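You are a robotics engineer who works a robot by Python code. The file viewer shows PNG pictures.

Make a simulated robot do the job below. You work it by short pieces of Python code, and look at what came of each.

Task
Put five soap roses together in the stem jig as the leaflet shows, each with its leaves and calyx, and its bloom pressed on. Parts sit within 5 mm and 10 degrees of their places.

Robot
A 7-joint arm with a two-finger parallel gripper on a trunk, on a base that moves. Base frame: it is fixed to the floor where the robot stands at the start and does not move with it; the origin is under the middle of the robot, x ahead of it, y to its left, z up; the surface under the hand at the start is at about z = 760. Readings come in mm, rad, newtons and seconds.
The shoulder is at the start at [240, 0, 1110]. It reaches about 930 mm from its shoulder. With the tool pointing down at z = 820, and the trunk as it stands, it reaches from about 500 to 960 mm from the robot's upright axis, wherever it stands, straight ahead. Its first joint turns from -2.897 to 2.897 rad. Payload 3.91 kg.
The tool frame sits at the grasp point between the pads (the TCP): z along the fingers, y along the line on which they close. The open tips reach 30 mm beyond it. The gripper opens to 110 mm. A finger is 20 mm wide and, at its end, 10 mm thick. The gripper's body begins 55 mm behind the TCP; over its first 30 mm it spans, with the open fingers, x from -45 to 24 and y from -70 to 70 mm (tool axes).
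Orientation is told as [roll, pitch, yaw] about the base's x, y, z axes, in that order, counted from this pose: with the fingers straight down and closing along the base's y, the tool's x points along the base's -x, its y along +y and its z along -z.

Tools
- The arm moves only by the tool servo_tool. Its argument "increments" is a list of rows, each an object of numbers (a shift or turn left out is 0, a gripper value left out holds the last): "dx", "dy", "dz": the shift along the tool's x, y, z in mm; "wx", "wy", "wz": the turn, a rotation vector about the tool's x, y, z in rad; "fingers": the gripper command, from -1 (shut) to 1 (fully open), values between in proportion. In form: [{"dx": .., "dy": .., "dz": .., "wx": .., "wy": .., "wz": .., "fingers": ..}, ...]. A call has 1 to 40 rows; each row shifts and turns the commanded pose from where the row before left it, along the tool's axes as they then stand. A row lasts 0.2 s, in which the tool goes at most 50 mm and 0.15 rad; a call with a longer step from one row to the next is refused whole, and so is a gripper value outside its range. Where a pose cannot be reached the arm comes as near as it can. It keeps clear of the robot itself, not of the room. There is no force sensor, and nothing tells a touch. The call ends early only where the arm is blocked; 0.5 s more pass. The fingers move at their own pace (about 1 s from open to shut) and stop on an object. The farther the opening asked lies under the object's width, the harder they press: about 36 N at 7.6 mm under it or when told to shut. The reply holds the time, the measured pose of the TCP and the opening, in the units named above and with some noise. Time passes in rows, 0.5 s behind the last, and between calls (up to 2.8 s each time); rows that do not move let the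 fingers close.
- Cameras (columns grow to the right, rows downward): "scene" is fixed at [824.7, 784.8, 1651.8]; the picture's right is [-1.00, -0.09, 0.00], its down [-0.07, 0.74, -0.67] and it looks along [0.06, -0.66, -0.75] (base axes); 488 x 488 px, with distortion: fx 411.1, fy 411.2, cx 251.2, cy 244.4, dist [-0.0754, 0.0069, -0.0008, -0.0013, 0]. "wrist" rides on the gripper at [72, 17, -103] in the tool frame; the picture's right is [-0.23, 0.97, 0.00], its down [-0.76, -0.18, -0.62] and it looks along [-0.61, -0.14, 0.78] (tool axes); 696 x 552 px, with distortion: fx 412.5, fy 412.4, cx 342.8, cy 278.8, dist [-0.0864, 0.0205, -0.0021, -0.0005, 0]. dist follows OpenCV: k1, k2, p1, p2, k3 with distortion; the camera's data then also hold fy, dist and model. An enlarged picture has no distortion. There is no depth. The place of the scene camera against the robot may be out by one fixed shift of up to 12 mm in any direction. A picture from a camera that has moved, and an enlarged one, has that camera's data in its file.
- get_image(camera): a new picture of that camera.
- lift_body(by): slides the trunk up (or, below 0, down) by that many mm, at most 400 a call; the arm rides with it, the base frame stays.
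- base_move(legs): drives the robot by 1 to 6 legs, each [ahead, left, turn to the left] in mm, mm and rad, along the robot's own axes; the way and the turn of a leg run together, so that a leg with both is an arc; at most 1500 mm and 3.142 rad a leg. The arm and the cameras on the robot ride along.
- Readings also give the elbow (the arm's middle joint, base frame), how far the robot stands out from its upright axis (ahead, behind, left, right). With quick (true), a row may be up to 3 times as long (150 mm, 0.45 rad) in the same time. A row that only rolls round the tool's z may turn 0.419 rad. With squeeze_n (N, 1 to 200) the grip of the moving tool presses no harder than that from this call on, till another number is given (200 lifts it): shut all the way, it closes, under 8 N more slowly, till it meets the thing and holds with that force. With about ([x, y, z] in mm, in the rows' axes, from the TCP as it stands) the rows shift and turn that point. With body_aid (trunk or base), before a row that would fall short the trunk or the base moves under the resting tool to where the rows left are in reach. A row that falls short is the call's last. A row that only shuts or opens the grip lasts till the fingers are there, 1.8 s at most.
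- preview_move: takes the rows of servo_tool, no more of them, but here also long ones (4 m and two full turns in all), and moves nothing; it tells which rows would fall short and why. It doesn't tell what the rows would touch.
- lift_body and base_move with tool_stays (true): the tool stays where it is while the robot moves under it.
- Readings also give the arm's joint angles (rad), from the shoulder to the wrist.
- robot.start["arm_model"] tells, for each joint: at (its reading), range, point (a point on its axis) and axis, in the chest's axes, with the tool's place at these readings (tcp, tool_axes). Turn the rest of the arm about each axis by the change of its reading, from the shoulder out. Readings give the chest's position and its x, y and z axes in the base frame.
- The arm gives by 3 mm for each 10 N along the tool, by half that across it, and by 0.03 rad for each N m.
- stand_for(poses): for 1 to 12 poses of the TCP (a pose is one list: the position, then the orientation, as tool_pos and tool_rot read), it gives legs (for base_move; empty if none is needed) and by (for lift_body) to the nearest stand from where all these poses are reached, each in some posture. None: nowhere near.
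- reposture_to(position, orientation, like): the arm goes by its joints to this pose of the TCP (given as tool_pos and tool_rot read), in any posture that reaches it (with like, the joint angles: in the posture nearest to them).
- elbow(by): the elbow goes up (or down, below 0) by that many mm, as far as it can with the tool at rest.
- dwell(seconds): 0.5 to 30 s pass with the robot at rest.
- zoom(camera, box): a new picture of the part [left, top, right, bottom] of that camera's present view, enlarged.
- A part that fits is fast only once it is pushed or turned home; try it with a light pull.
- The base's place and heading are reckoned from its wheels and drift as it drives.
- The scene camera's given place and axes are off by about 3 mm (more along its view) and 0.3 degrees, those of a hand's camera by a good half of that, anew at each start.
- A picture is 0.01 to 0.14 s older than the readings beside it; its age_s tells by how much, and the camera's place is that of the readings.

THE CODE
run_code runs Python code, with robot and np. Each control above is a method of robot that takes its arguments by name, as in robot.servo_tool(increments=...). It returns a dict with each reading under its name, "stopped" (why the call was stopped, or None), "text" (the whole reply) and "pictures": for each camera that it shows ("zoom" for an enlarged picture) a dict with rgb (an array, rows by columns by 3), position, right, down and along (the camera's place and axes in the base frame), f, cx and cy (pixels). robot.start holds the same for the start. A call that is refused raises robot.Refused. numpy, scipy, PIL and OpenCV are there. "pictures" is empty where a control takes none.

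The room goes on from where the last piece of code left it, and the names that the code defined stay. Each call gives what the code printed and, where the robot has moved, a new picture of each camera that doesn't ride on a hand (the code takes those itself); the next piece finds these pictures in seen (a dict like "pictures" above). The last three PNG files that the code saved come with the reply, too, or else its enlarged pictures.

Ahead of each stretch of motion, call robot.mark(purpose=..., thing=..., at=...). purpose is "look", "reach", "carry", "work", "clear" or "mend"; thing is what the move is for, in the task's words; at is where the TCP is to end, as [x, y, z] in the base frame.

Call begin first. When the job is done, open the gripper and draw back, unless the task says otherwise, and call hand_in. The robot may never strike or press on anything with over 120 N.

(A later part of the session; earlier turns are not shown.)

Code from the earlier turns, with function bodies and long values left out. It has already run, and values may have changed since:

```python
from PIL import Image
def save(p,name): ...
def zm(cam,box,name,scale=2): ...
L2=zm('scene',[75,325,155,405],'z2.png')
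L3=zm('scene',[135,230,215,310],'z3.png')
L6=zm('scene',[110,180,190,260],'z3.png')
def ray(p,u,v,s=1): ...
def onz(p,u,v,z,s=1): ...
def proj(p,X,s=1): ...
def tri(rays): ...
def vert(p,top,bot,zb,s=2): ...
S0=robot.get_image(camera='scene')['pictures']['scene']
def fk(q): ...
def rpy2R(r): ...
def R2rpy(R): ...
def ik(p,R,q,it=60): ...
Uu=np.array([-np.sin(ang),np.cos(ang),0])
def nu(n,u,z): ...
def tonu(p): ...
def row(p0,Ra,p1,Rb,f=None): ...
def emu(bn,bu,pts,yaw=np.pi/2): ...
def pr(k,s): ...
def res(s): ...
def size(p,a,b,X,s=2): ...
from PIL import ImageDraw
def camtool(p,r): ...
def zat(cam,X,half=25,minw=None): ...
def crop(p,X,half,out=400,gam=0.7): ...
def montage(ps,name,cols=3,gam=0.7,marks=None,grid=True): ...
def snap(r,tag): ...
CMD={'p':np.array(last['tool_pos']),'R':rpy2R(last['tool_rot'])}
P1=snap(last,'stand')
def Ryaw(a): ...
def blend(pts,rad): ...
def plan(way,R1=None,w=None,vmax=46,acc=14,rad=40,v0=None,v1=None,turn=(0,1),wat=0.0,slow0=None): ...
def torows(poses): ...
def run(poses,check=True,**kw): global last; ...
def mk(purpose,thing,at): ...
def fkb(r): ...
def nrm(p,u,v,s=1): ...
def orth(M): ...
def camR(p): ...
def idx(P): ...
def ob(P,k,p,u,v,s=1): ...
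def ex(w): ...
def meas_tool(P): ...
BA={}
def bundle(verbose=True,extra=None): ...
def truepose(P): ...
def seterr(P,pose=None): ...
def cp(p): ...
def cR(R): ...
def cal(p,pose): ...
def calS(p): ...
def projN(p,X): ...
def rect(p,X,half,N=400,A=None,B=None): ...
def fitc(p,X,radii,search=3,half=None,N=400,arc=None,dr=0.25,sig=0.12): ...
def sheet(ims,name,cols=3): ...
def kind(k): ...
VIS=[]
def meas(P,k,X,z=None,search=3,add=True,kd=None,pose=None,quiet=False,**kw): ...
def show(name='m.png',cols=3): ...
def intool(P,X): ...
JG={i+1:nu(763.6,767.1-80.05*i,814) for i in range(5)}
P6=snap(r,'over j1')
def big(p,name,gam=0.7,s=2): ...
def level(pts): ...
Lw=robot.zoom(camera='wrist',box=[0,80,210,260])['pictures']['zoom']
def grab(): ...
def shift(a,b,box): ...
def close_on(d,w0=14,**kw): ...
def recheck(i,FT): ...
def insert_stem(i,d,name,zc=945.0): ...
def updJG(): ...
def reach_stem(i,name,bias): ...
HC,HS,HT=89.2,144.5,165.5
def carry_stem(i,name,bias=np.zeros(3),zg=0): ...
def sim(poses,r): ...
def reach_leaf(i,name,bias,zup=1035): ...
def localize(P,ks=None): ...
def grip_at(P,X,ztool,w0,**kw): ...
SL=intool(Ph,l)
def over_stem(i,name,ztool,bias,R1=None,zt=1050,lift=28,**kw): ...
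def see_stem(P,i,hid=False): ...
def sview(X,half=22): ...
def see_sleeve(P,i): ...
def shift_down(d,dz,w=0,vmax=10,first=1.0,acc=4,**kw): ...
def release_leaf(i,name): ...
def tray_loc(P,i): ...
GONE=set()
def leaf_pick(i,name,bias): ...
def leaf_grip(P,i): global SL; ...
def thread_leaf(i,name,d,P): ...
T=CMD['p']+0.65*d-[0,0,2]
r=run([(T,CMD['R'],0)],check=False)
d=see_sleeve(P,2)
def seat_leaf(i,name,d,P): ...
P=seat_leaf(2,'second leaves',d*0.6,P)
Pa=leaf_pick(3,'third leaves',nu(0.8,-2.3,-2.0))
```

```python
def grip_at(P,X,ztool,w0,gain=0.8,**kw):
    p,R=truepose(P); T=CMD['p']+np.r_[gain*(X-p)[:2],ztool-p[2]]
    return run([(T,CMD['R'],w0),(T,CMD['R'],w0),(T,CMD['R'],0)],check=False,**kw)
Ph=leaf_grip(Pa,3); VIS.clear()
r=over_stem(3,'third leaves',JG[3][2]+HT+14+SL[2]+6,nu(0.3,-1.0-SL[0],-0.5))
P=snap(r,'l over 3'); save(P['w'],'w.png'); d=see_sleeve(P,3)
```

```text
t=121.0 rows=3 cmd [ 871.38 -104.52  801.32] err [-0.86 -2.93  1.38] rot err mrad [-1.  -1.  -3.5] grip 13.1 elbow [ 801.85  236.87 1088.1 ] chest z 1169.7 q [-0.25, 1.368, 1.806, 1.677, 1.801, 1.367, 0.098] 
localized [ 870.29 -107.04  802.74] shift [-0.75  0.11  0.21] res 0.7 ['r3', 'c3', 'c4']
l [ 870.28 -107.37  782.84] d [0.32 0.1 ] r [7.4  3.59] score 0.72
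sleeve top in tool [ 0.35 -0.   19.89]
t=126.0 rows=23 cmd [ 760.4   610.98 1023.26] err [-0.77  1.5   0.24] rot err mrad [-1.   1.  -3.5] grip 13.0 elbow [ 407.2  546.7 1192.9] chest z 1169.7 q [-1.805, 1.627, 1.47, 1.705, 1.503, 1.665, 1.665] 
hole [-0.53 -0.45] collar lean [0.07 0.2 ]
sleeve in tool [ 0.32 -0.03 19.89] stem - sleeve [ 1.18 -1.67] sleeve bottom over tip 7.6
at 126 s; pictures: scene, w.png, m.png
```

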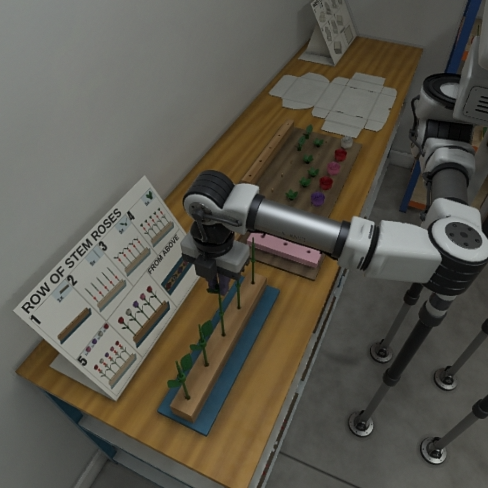

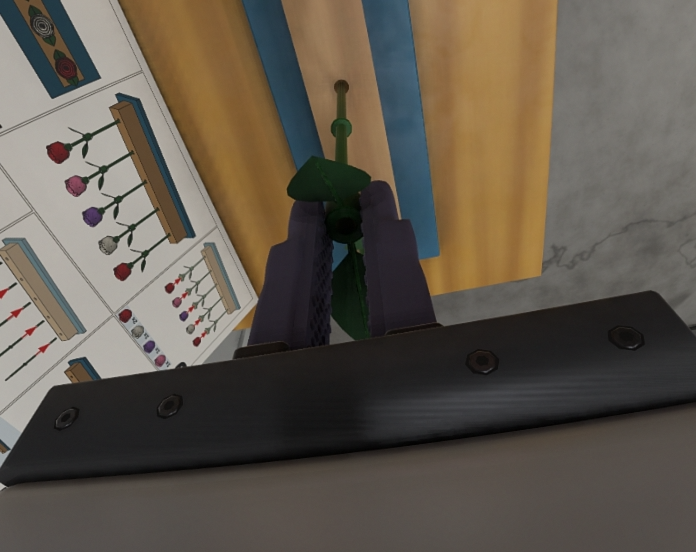

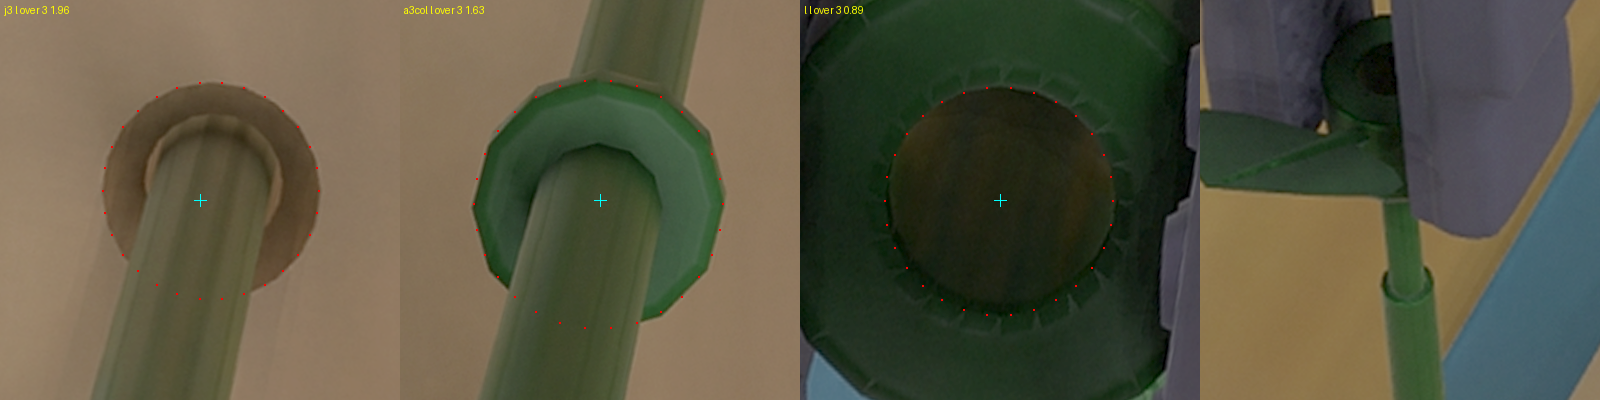

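```python
def thread_leaf(i,name,d,P):
    p,R=truepose(P); h=p[2]-SL[2]-14-JG[i][2]-HT
    mk('carry',name,CMD['p']+0.65*d-[0,0,h+16]); r=shift_down(0.65*d,h+16)
    P=snap(r,f'l on {i}'); d=see_sleeve(P,i); p,R=truepose(P); h=p[2]-SL[2]-14-JG[i][2]-HS
    if np.linalg.norm(d)>1.9 or h>9: print('OFF'); return P
    return seat_leaf(i,name,d*0.65,P)
P=thread_leaf(3,'third leaves',d,P); save(P['w'],'w.png')
```

```text
t=127.3 rows=5 cmd [761.17 609.9  999.64] err [ 0.02 -0.05  0.86] rot err mrad [-1.  -1.  -3.5] grip 13.0 elbow [ 404.55  541.85 1181.1 ] chest z 1169.7 q [-1.805, 1.599, 1.504, 1.717, 1.536, 1.632, 1.658] 
hole [0.55 0.15] collar lean [-0.01  0.15]
sleeve in tool [ 0.31 -0.03 19.89] stem - sleeve [-0.55  0.45] sleeve bottom over tip -16.3
t=128.4 rows=4 cmd [760.81 610.19 988.97] err [-0.31 -0.79 -0.37] rot err mrad [-1.   1.  -3.5] grip 13.0 elbow [ 404.41  542.86 1176.9 ] chest z 1169.7 q [-1.808, 1.583, 1.522, 1.724, 1.553, 1.618, 1.656] 
bottom under shoulder 6.6
hole - sleeve [ 0.56  0.99 -0.  ]
t=130.0 rows=6 cmd [761.14 610.79 936.8 ] err [ 0.31 -1.38  3.4 ] rot err mrad [ 5.    0.99 -2.5 ] grip 13.0 elbow [ 405.35  541.39 1152.  ] chest z 1169.3 q [-1.806, 1.527, 1.597, 1.723, 1.623, 1.552, 1.656] 
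bottom over collar -0.5
t=130.8 rows=2 cmd [761.14 610.79 939.3 ] err [-0.77 -1.33  0.2 ] rot err mrad [-5.01 -3.99 -3.49] grip 29.7 elbow [ 405.22  544.2  1151.9 ] chest z 1168.9 q [-1.81, 1.524, 1.595, 1.717, 1.618, 1.55, 1.663] 
sleeve-hole [  0.77  -0.59 103.2 ]
at 131 s; pictures: scene, m.png, m0.png, w.png
```

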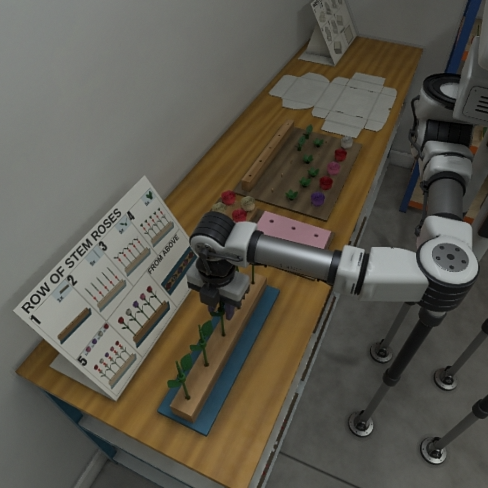

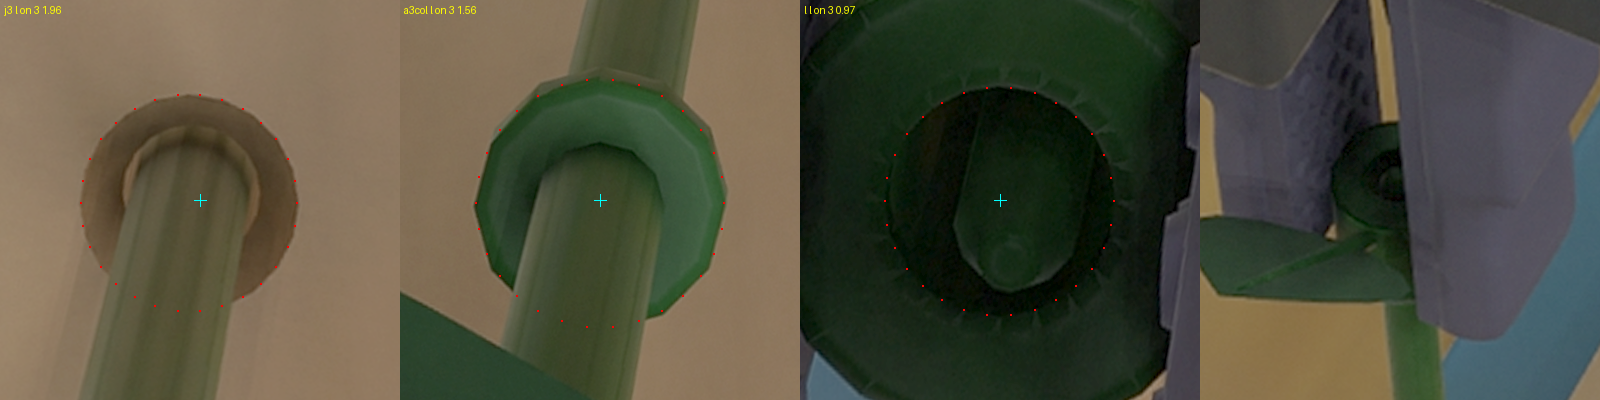

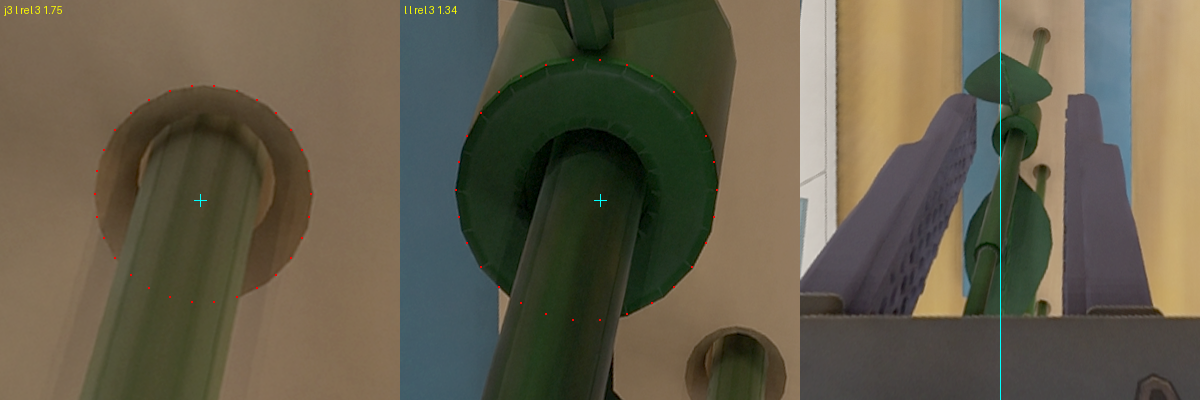

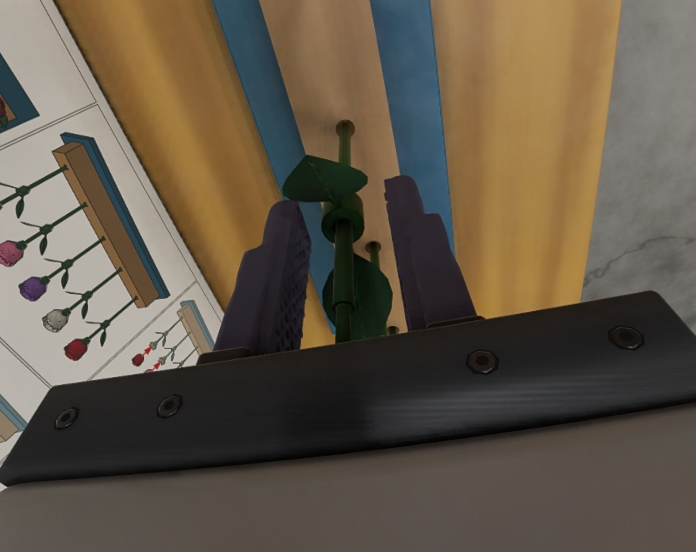

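```python
Pa=leaf_pick(4,'fourth leaves',nu(-0.3,-2.6,-1.0)); save(Pa['w'],'w.png')
```

```text
t=136.3 rows=25 cmd [ 870.58 -188.89  804.39] err [-1.23 -0.97  0.01] rot err mrad [-2.   4.  -1.5] grip 29.7 elbow [ 808.58  157.02 1097.9 ] chest z 1168.9 q [-0.017, 1.393, 1.789, 1.473, 1.726, 1.339, 0.08] 
l4 [ 870.51 -192.07  782.89] d [ 0.22 -0.58] r [7.41 3.56] score 0.97
in tool [ 2.29 -1.59 22.28] tool [ 869.   -189.71  805.17]
localized [ 868.72 -189.49  805.73] shift [-0.28  0.22  0.57] res 0.3 ['l4', 'r4']
in tool [ 1.93 -1.64 22.85]
at 136 s; pictures: scene, m.png, w.png
```

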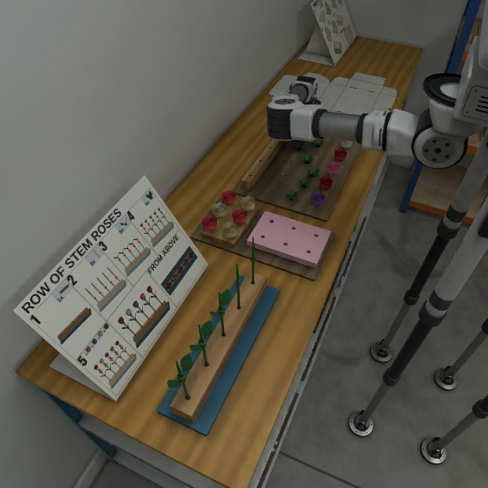

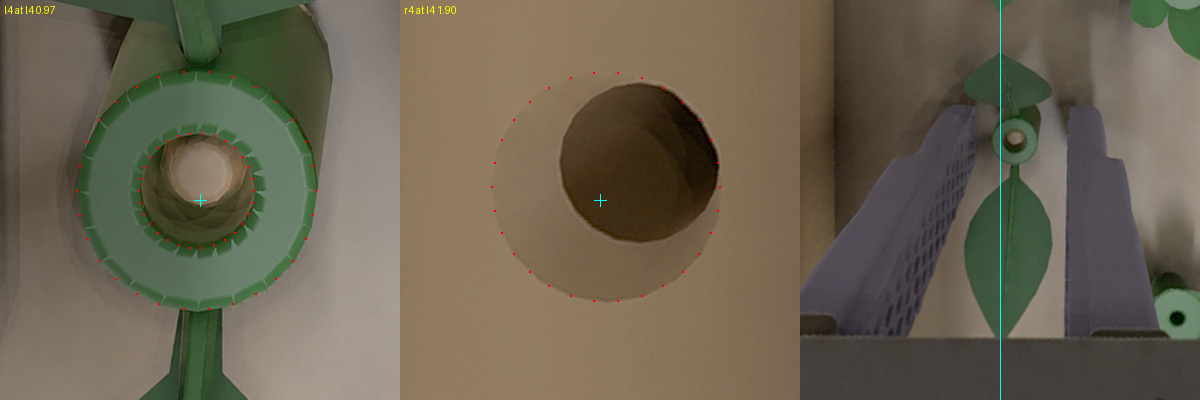

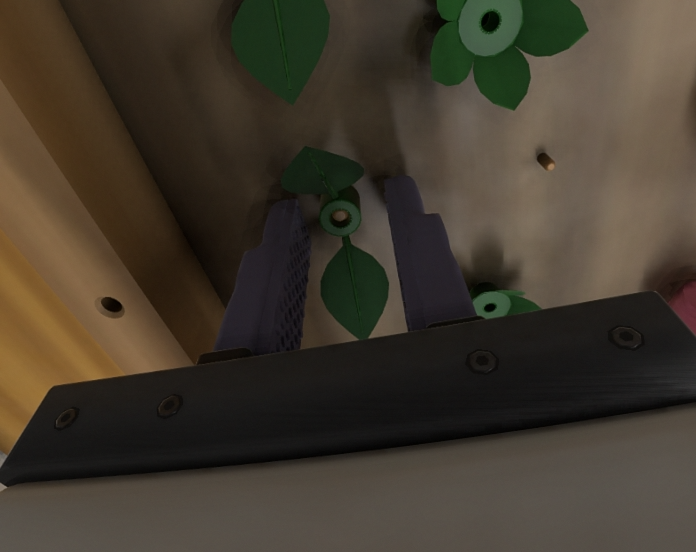

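```python
def tray_loc(P,i):
    p,R=meas_tool(P)
    ks=[f'r{i}']+[k for k in ('c1','c2','c3','c4','c5') if k not in GONE and -55<(BA['pts'][k]-p)@Uu<45]
    for k in ks:
        try: meas(P,k,BA['pts'][k],search=2.2,quiet=True,**({'arc':(0,356)} if k[0]=='r' else {}))
        except Exception as e: print(k,e)
    return localize(P)
Ph=leaf_grip(Pa,4); VIS.clear()
r=over_stem(4,'fourth leaves',JG[4][2]+HT+14+SL[2]+6,nu(0.0,-0.5-SL[0],0))
P=snap(r,'l over 4'); save(P['w'],'w.png'); d=see_sleeve(P,4)
```

```text
t=137.4 rows=3 cmd [ 871.83 -190.48  801.65] err [-2.1  -1.99 -0.05] rot err mrad [-2.   4.  -1.5] grip 13.0 elbow [ 809.2   153.11 1100.  ] chest z 1168.9 q [-0.009, 1.389, 1.791, 1.456, 1.728, 1.333, 0.087] 
localized [ 870.6  -191.62  802.58] shift [0.31 0.59 0.22] res 0.3 ['r4', 'c5']
l [ 870.55 -191.58  782.89] d [ 0.26 -0.09] r [7.43 3.57] score 0.71
sleeve top in tool [-0.1  -0.03 19.69]
t=142.6 rows=23 cmd [ 760.99  530.15 1022.58] err [ 1.31 -2.85 -2.68] rot err mrad [-2.   4.  -1.5] grip 12.9 elbow [ 404.77  544.26 1183.6 ] chest z 1168.9 q [-1.813, 1.6, 1.447, 1.944, 1.497, 1.679, 1.436] 
hole [-0.07 -0.89] collar lean [ 0.13 -0.03]
sleeve in tool [-0.19  0.01 19.69] stem - sleeve [-0.33  0.46] sleeve bottom over tip 3.2
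at 143 s; pictures: scene, w.png, m.png
```

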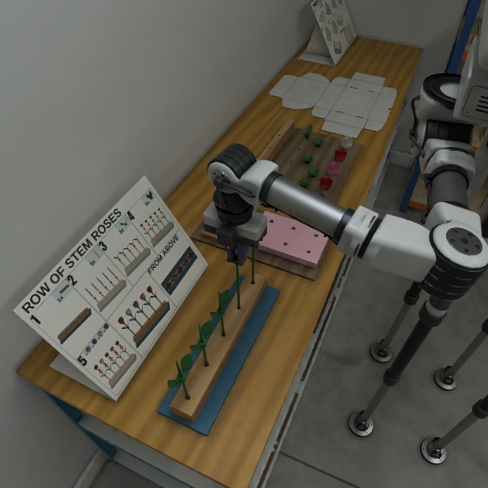

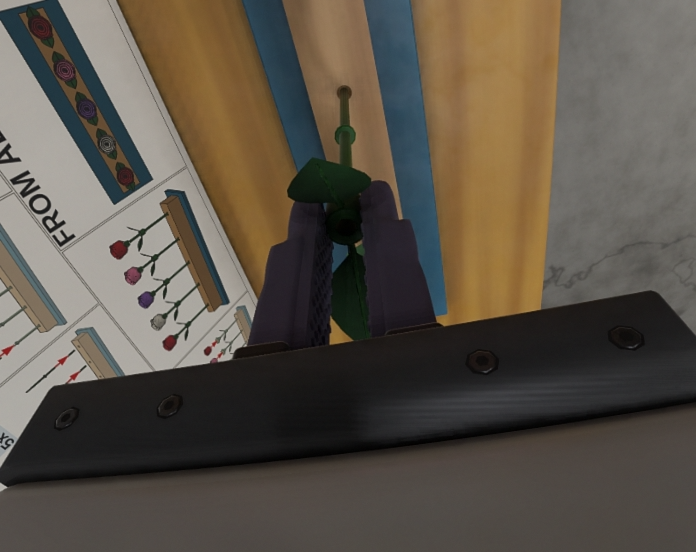

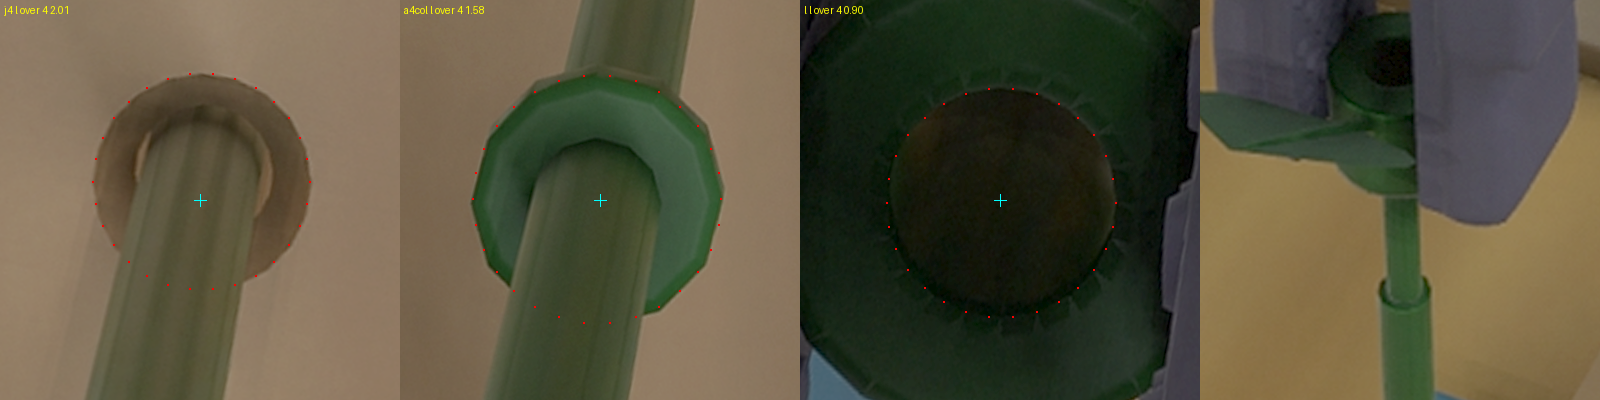

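```python
P=thread_leaf(4,'fourth leaves',d,P); save(P['w'],'w.png')
```

```text
t=143.9 rows=5 cmd [ 760.77  530.44 1003.36] err [-0.23 -2.07  0.84] rot err mrad [-2.   4.  -1.5] grip 12.9 elbow [ 403.42  541.46 1177.1 ] chest z 1168.9 q [-1.819, 1.58, 1.477, 1.951, 1.525, 1.658, 1.436] 
hole [ 0.02 -0.51] collar lean [ 0.18 -0.  ]
sleeve in tool [-0.19 -0.   19.69] stem - sleeve [0.7  0.44] sleeve bottom over tip -12.2
t=145.2 rows=5 cmd [761.22 530.73 988.58] err [-0.86 -0.62  1.12] rot err mrad [-2.   4.  -1.5] grip 12.9 elbow [ 400.54  541.83 1170.5 ] chest z 1168.9 q [-1.822, 1.564, 1.503, 1.953, 1.55, 1.641, 1.44] 
bottom under shoulder 6.0
hole - sleeve [ 1.17 -0.46 -0.  ]
t=146.8 rows=6 cmd [761.92 530.45 935.79] err [-0.39 -2.47  4.11] rot err mrad [-1.   2.  -1.5] grip 12.9 elbow [ 402.7   543.22 1147.  ] chest z 1169.9 q [-1.819, 1.508, 1.595, 1.951, 1.639, 1.574, 1.44] 
bottom over collar 0.0
t=147.6 rows=2 cmd [761.92 530.45 938.29] err [-0.84 -2.1  -0.99] rot err mrad [-1.   2.  -1.5] grip 29.8 elbow [ 400.74  543.38 1147.6 ] chest z 1169.3 q [-1.824, 1.506, 1.599, 1.957, 1.641, 1.571, 1.438] 
sleeve-hole [ -0.55  -0.08 103.2 ]
at 148 s; pictures: scene, m.png, m0.png, w.png
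```

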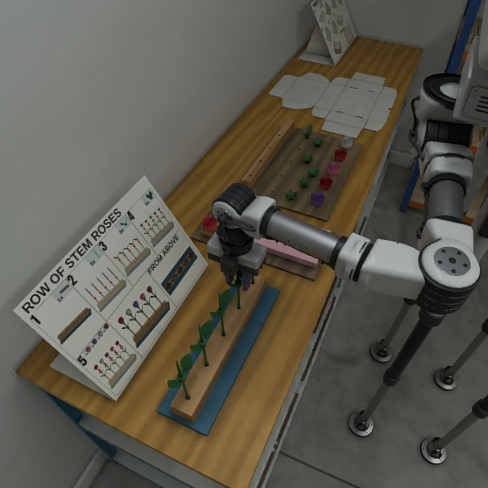

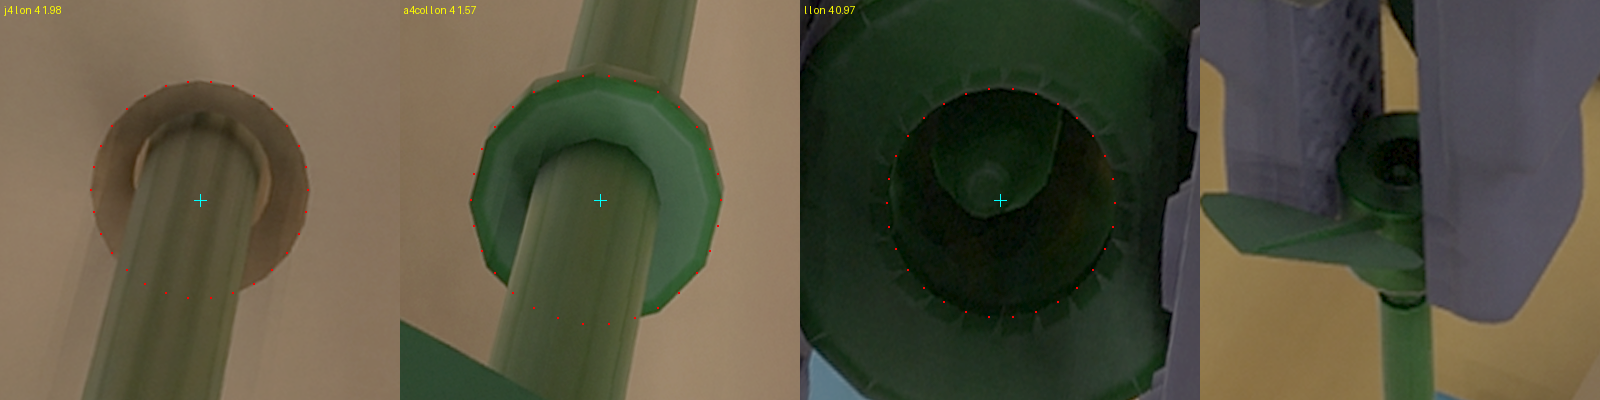

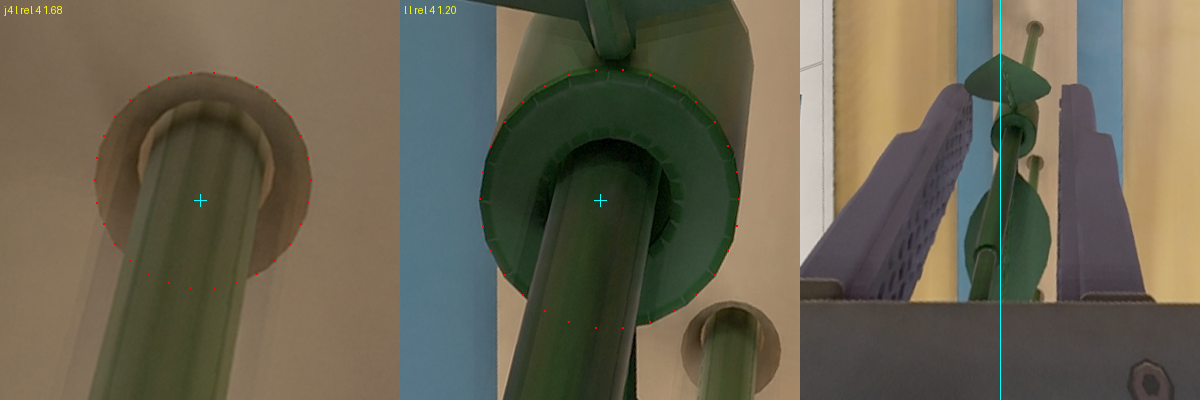

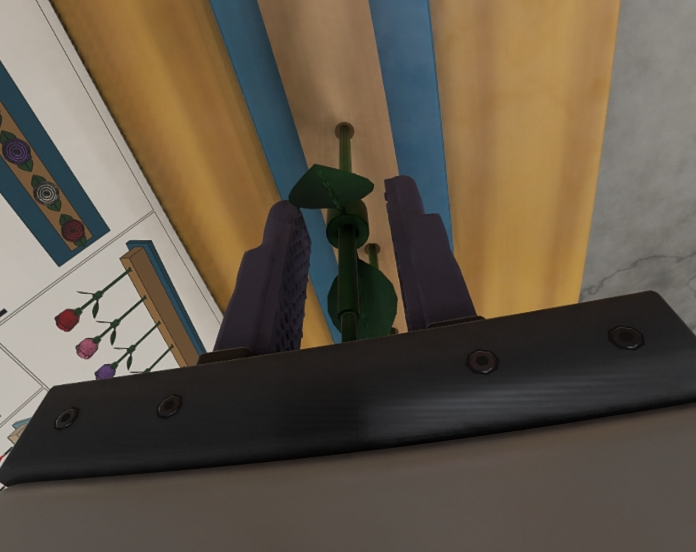

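```python
Pa=leaf_pick(5,'fifth leaves',nu(-1.2,-1.6,-0.5)); save(Pa['w'],'w.png')
```

```text
t=153.0 rows=25 cmd [ 871.71 -273.91  803.84] err [-1.07 -4.48  1.46] rot err mrad [-1.   2.  -1.5] grip 29.8 elbow [ 789.06   65.88 1095.4 ] chest z 1166.5 q [0.25, 1.386, 1.735, 1.152, 1.676, 1.347, 0.143] 
l5 [ 870.6  -274.93  782.84] d [0.09 0.58] r [7.45 3.58] score 1.08
in tool [-2.48  0.51 23.48] tool [ 871.16 -277.41  806.32]
localized [ 871.1  -278.05  806.4 ] shift [-0.05 -0.64  0.07] res 0.4 ['l5', 'r5', 'c5']
in tool [-2.54  0.54 23.56]
at 153 s; pictures: scene, m.png, w.png
```

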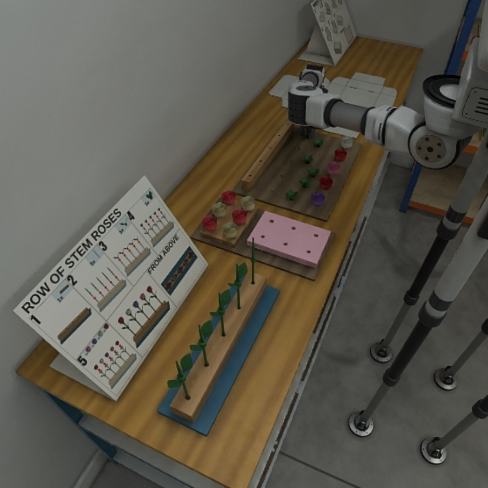

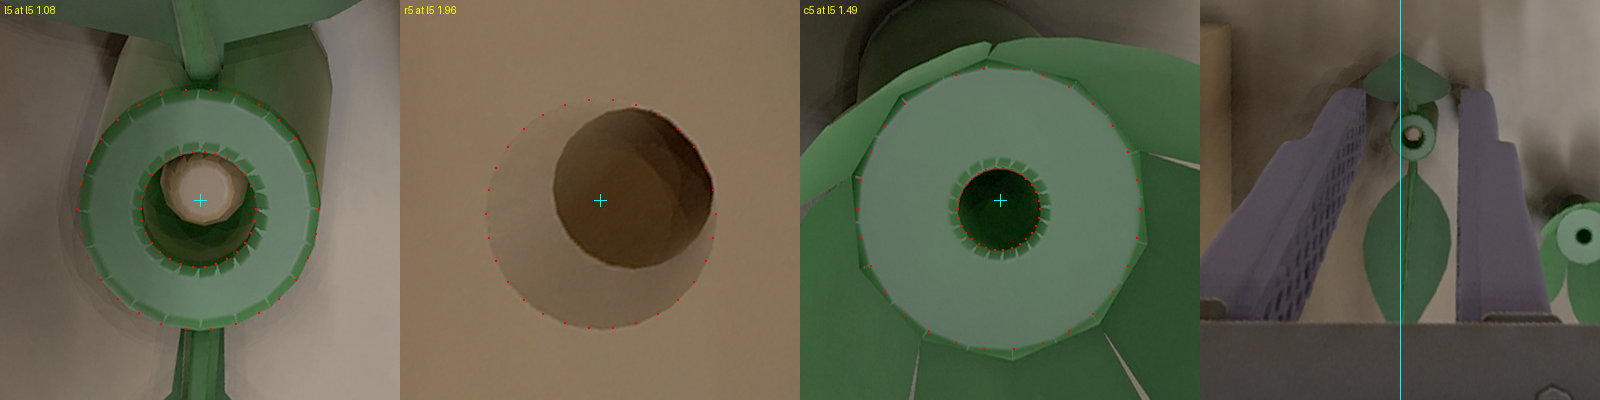

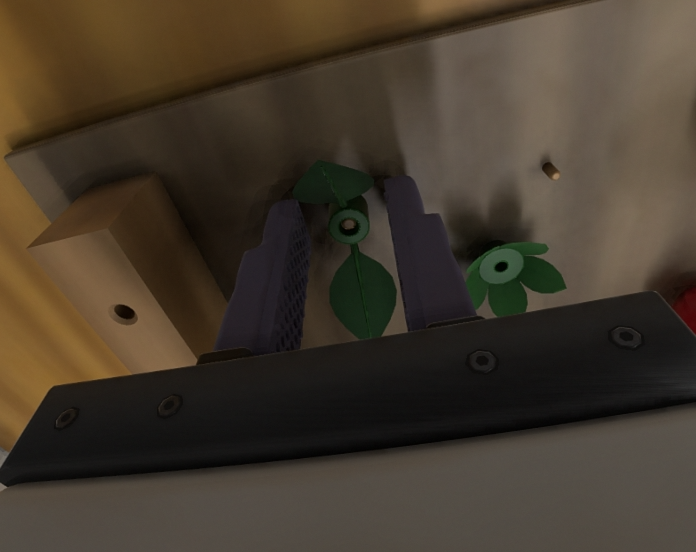

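```python
Ph=leaf_grip(Pa,5); VIS.clear()
r=over_stem(5,'fifth leaves',JG[5][2]+HT+14+SL[2]+7,nu(0.0,-1.0-SL[0],0))
P=snap(r,'l over 5'); save(P['w'],'w.png'); d=see_sleeve(P,5)
```

```text
t=154.1 rows=3 cmd [ 871.24 -271.88  800.44] err [-1.81 -3.33  3.06] rot err mrad [-1.   2.  -1.5] grip 12.6 elbow [ 788.55   66.12 1092.9 ] chest z 1166.5 q [0.243, 1.381, 1.74, 1.162, 1.679, 1.342, 0.14] 
localized [ 870.58 -275.34  802.99] shift [-0.   -0.83 -0.62] res 0.1 ['r5', 'c5']
l [ 870.56 -275.44  782.84] d [0.05 0.07] r [7.43 3.58] score 0.74
sleeve top in tool [ 0.08 -0.02 20.15]
t=159.2 rows=23 cmd [ 761.23  450.85 1024.03] err [ 0.6  -2.22  1.27] rot err mrad [-1.   2.  -1.5] grip 12.5 elbow [ 415.71  544.8  1195.6 ] chest z 1170.1 q [-1.78, 1.63, 1.431, 2.135, 1.445, 1.656, 1.208] 
hole [-0.31 -0.57] collar lean [-0.23  0.23]
sleeve in tool [ 0.02  0.01 20.15] stem - sleeve [-0.9   1.11] sleeve bottom over tip 8.9
at 159 s; pictures: scene, w.png, m.png
```

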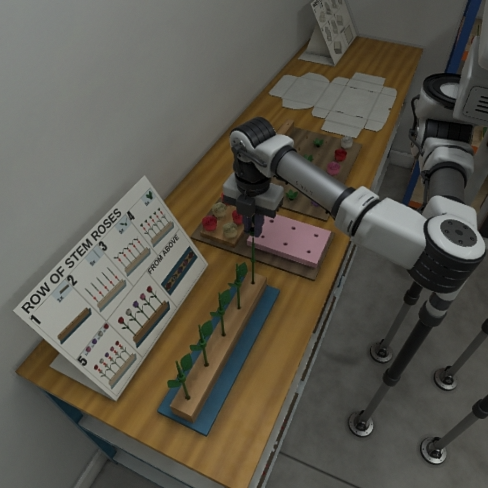

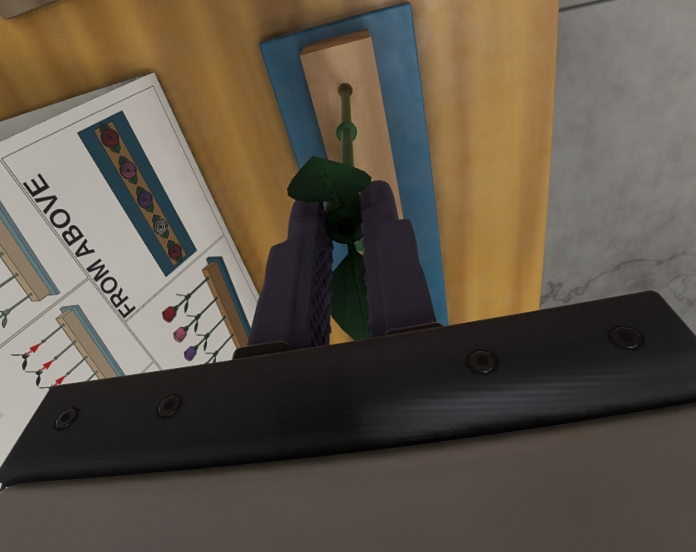

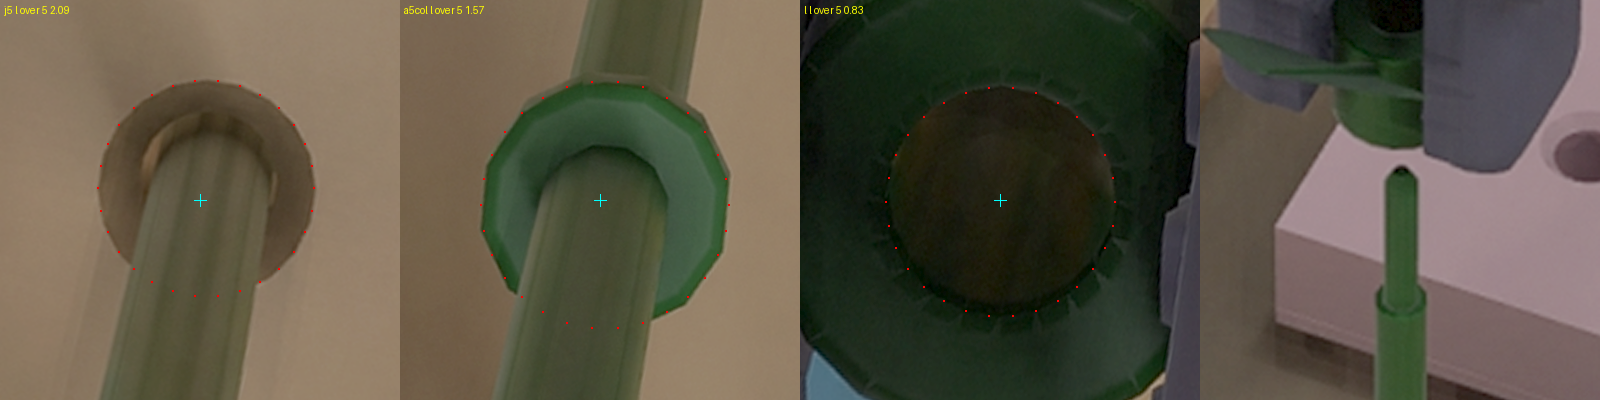

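```python
P=thread_leaf(5,'fifth leaves',d,P); save(P['w'],'w.png')
```

```text
t=160.7 rows=5 cmd [760.64 451.57 999.12] err [-0.71 -0.85  1.18] rot err mrad [-1.   2.  -1.5] grip 12.5 elbow [ 412.09  543.32 1184.5 ] chest z 1170.1 q [-1.791, 1.6, 1.487, 2.147, 1.501, 1.627, 1.213] 
hole [-0.78 -0.08] collar lean [-0.52  0.01]
sleeve in tool [ 0.03 -0.01 20.15] stem - sleeve [ 0.88 -1.05] sleeve bottom over tip -16.3
t=161.7 rows=4 cmd [761.21 450.89 988.4 ] err [-0.55 -2.24  1.3 ] rot err mrad [-1.   2.  -1.5] grip 12.5 elbow [ 411.37  544.77 1179.2 ] chest z 1170.1 q [-1.787, 1.588, 1.51, 2.149, 1.522, 1.613, 1.21] 
bottom under shoulder 6.2
hole - sleeve [ 0.46  0.   -0.  ]
t=163.2 rows=6 cmd [761.49 450.89 935.78] err [-1.38 -1.27  5.02] rot err mrad [ 2.   1.  -2.5] grip 12.5 elbow [ 411.04  543.91 1155.1 ] chest z 1170.1 q [-1.789, 1.534, 1.621, 2.149, 1.63, 1.548, 1.211] 
bottom over collar -0.3
t=164.2 rows=2 cmd [761.49 450.89 938.28] err [-1.6  -1.25  2.62] rot err mrad [ 2.   1.  -2.5] grip 30.1 elbow [ 410.91  543.97 1154.5 ] chest z 1169.8 q [-1.791, 1.536, 1.62, 2.15, 1.628, 1.548, 1.211] 
sleeve-hole [ -0.47   0.19 103.2 ]
at 164 s; pictures: scene, m.png, m0.png, w.png
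```

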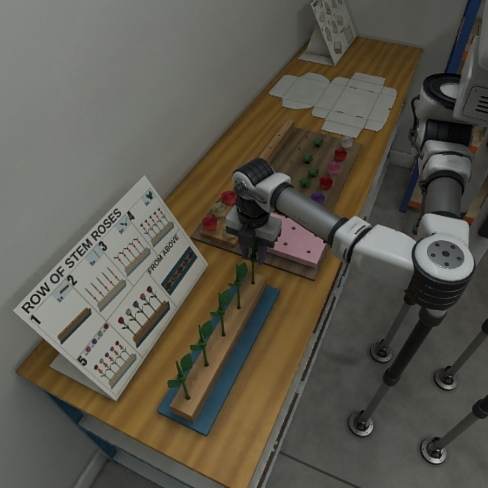

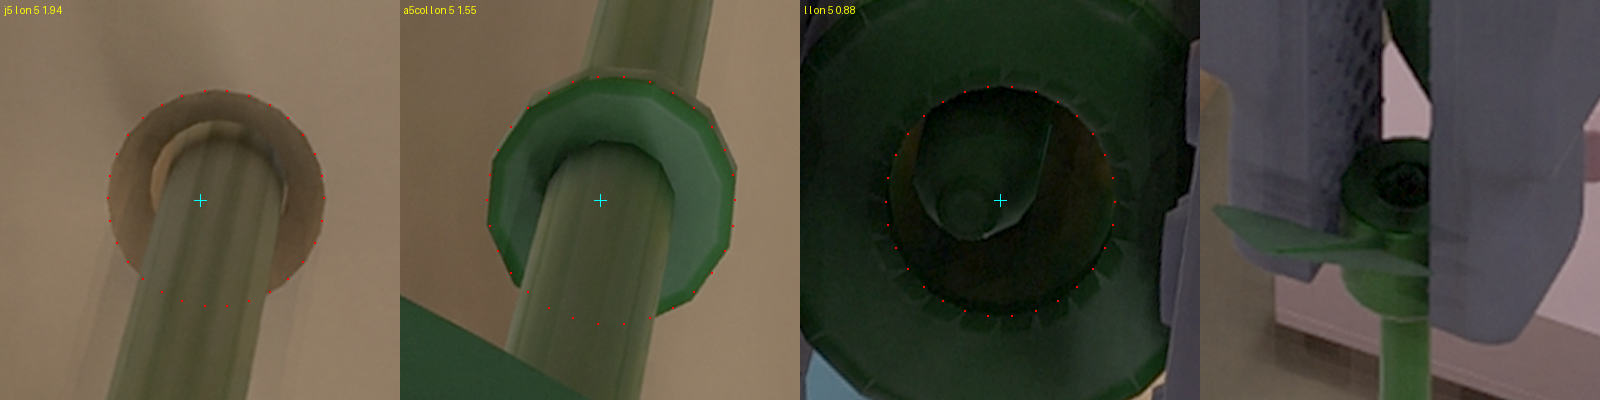

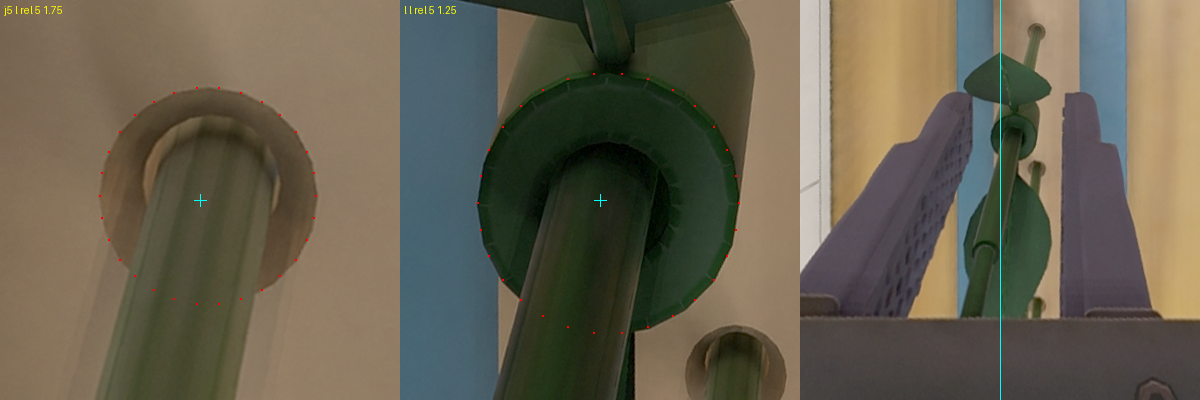

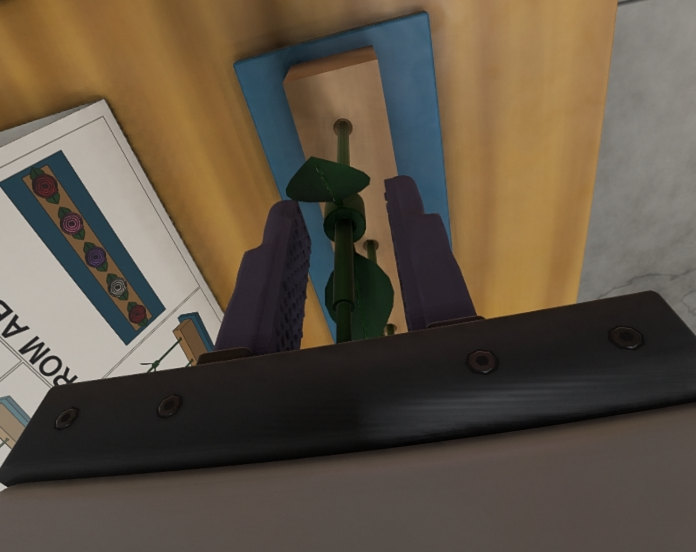

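```python
Sq=calS(S0); L2c=calS(L2); L3c=calS(L3); L6c=calS(L6)
BL=onz(L2c,500,920,759,2); BR=onz(L3c,897,418,759,2); print(tonu(BL),tonu(BR))
ax=(BR-BL)/np.linalg.norm(BR-BL)
o,dd=ray(Sq,14,309); TL=o+dd*((BL-o)@ax)/(dd@ax); o,dd=ray(Sq,146,176); TR=o+dd*((BR-o)@ax)/(dd@ax); print(tonu(TL),tonu(TR))
up=((TL-BL)+(TR-BR)); up/=np.linalg.norm(up); nl=np.cross(ax,up)
def onleaf(p,u,v,s=1):
    o,d=ray(p,u,v,s); return o+d*((BL-o)@nl)/(d@nl)
def flat(p,X,half,N=500): return Image.fromarray((255*(rect(p,X,half,N,ax,-up)/255.)**0.7).astype(np.uint8))
ims=[]
X=onleaf(L6c,487,195,2); z=calS(zat('scene',X-(BA['cams']['S'][0]-S0['position']),minw=40)); ims.append(flat(z,X,14))
X=onleaf(L6c,445,510,2); z=calS(zat('scene',X-(BA['cams']['S'][0]-S0['position']),minw=40)); ims.append(flat(z,X,14))
X=onleaf(L2c,400,490,2); z=calS(zat('scene',X-(BA['cams']['S'][0]-S0['position']),minw=40)); ims.append(flat(z,X,14))
X=onleaf(L2c,480,480,2); ims.append(flat(L2c,X,62))
X=onleaf(L3c,550,490,2); ims.append(flat(L3c,X,60))
q=cal(Lw,truepose(P6)); X=onleaf(q,650,450,2); ims.append(flat(q,X,14))
sheet(ims,'z1.png')
ims=[]
for i in range(1,6):
    q=cal(P1['z'][f'c{i}'],truepose(P1)); im=Image.fromarray((255*(rect(q,BA['pts'][f'c{i}']+[0,0,14],30,400)/255.)**0.6).astype(np.uint8)); dr=ImageDraw.Draw(im); dr.ellipse([60,60,340,340],outline='cyan'); dr.line([200,0,200,400],fill='cyan'); dr.line([0,200,400,200],fill='cyan'); ims.append(im)
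sheet(ims,'z2.png')
for k in ('c3t1','c3t2','c2t1','c2t2'): v=tonu(BA['pts'][k]-BA['pts'][k[:2]]); print(k,v,np.hypot(*v[:2]),np.degrees(np.arctan2(v[1],v[0])))
```

```text
[915.51 827.26 759.  ] [916.42 404.61 759.  ]
[1055.65  827.56 1033.32] [1064.09  404.93 1019.16]
c3t1 [ 12.59 -17.3   14.12] 21.39443545060078 -53.93950237309585
c3t2 [20.16  6.7  14.31] 21.24605195087926 18.373886543311194
c2t1 [ 13.39 -16.63  13.98] 21.351316866691747 -51.175626032216975
c2t2 [20.02  7.6  14.08] 21.410633335610747 20.78439524929429
at 164 s; pictures: z1.png, z2.png
```

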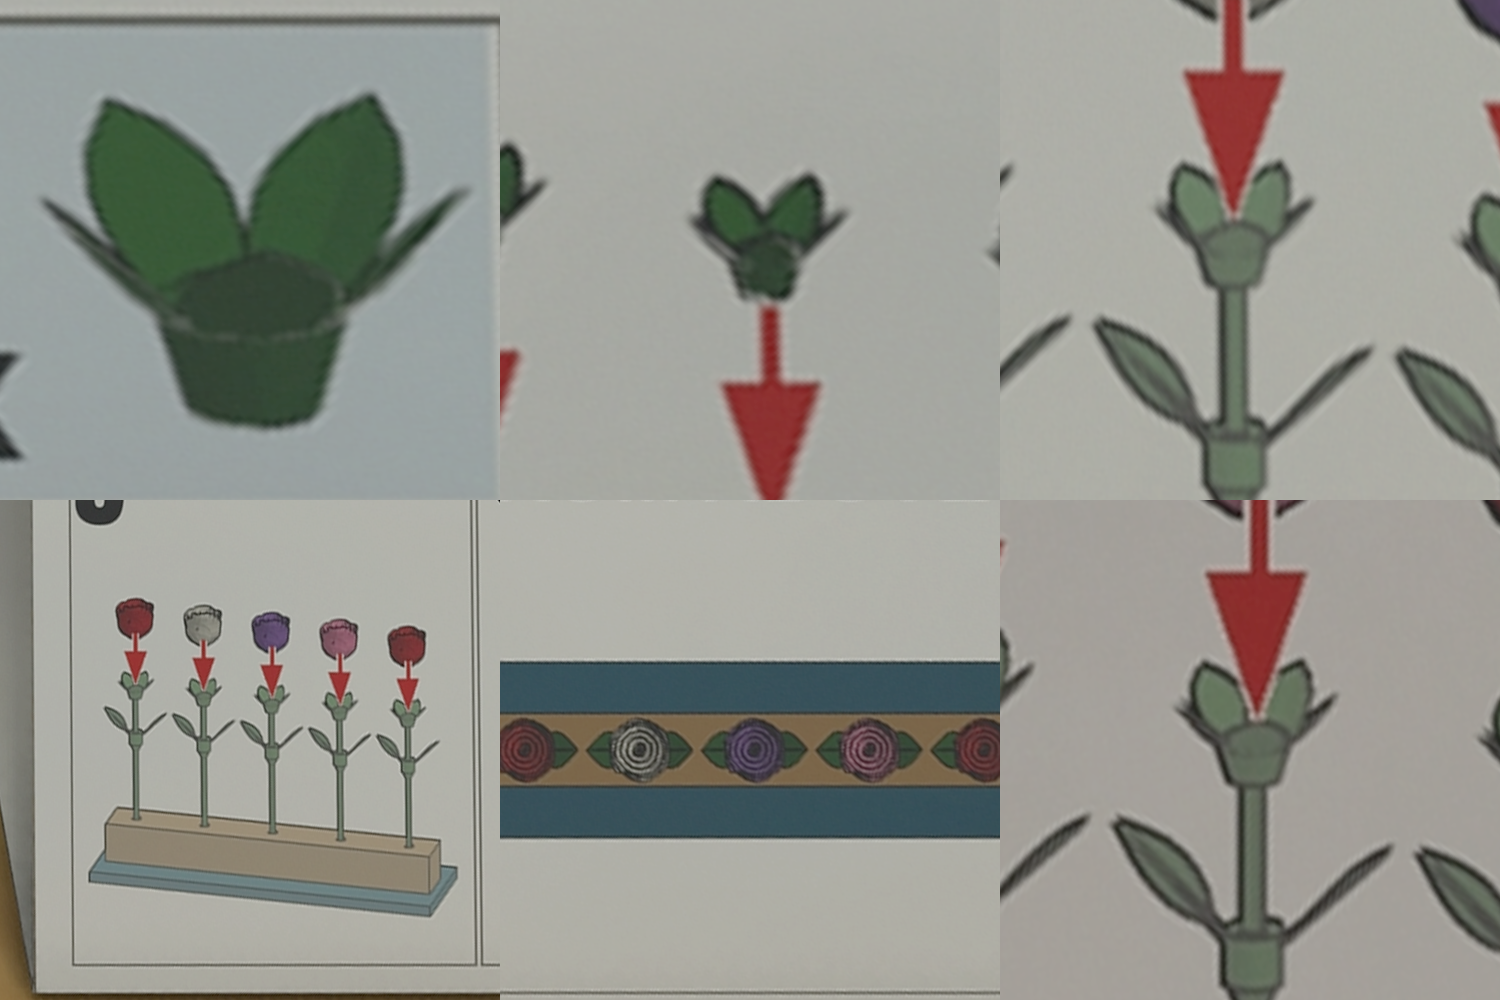

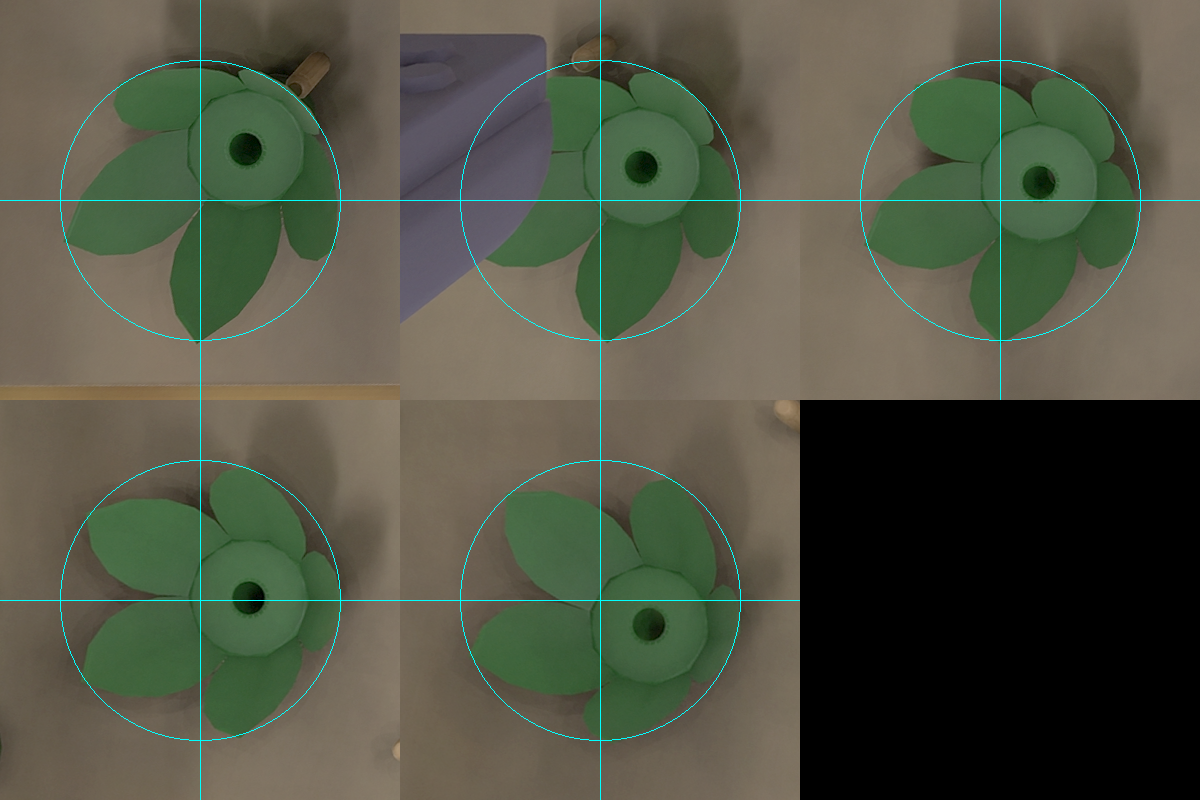

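```python
CX={i:BA['pts'][f'c{i}'].copy() for i in range(1,6)}
TH={1:17.0,2:20.8,3:18.4,4:33.8,5:22.7}
def Rh(deg): return Ryaw(np.pi/2+np.radians(deg))
def rview(P,X,half=32,z=None):
    z=z or zat('wrist',X,half); q=cal(z,truepose(P)); im=Image.fromarray((255*(rect(q,X,half)/255.)**0.6).astype(np.uint8)); dr=ImageDraw.Draw(im); dr.line([200,0,200,400],fill='cyan'); dr.line([0,200,400,200],fill='cyan'); VIS.append(im); return q
def reach_cal(i,name,bias,zup=1035,z=834,w=52):
    T=np.r_[CX[i][:2],z]-bias; p=CMD['p']; mk('reach',name,T)
    way=[np.r_[p[:2],zup]]
    if tonu(p)[1]>470: way.append(nu(770,400,zup))
    way+=[np.r_[T[:2],900],T]
    L=sum(np.linalg.norm(a-b) for a,b in zip([p]+way[:-1],way))
    r=run(plan(way,Rh(TH[i]-36),w=w,rad=[min(22,zup-p[2]-5)]+[60]*(len(way)-3)+[45],acc=11,v1=3,turn=((zup-p[2]+10)/L,0.85)))
    P=snap(r,f'at c{i}'); p,R=meas_tool(P)
    c=meas(P,f'c{i}',CX[i],search=3.5); print('in tool',R.T@(c-p),'tool',tonu(p))
    return P,c
Pa,c=reach_cal(1,'first calyx',nu(-1.2,-1.8,0)); save(Pa['w'],'w.png')
rview(Pa,c+[0,0,14]); show()
```

```text
t=167.8 rows=16 cmd [802.44  70.45 834.  ] err [-0.14 -3.66  0.  ] rot err mrad [-1.24  2.54  2.11] grip 52.0 elbow [ 724.91  414.85 1097.4 ] chest z 1169.1 q [-0.805, 1.41, 1.876, 2.201, 1.881, 1.422, 0.456] 
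c1 [801.57  68.23 778.92] d [ 0.34 -0.42] r [8.82 2.57] score 1.50
in tool [-0.68  0.4  54.97] tool [801.81  67.59 833.9 ]
at 168 s; pictures: scene, w.png, m.png
```

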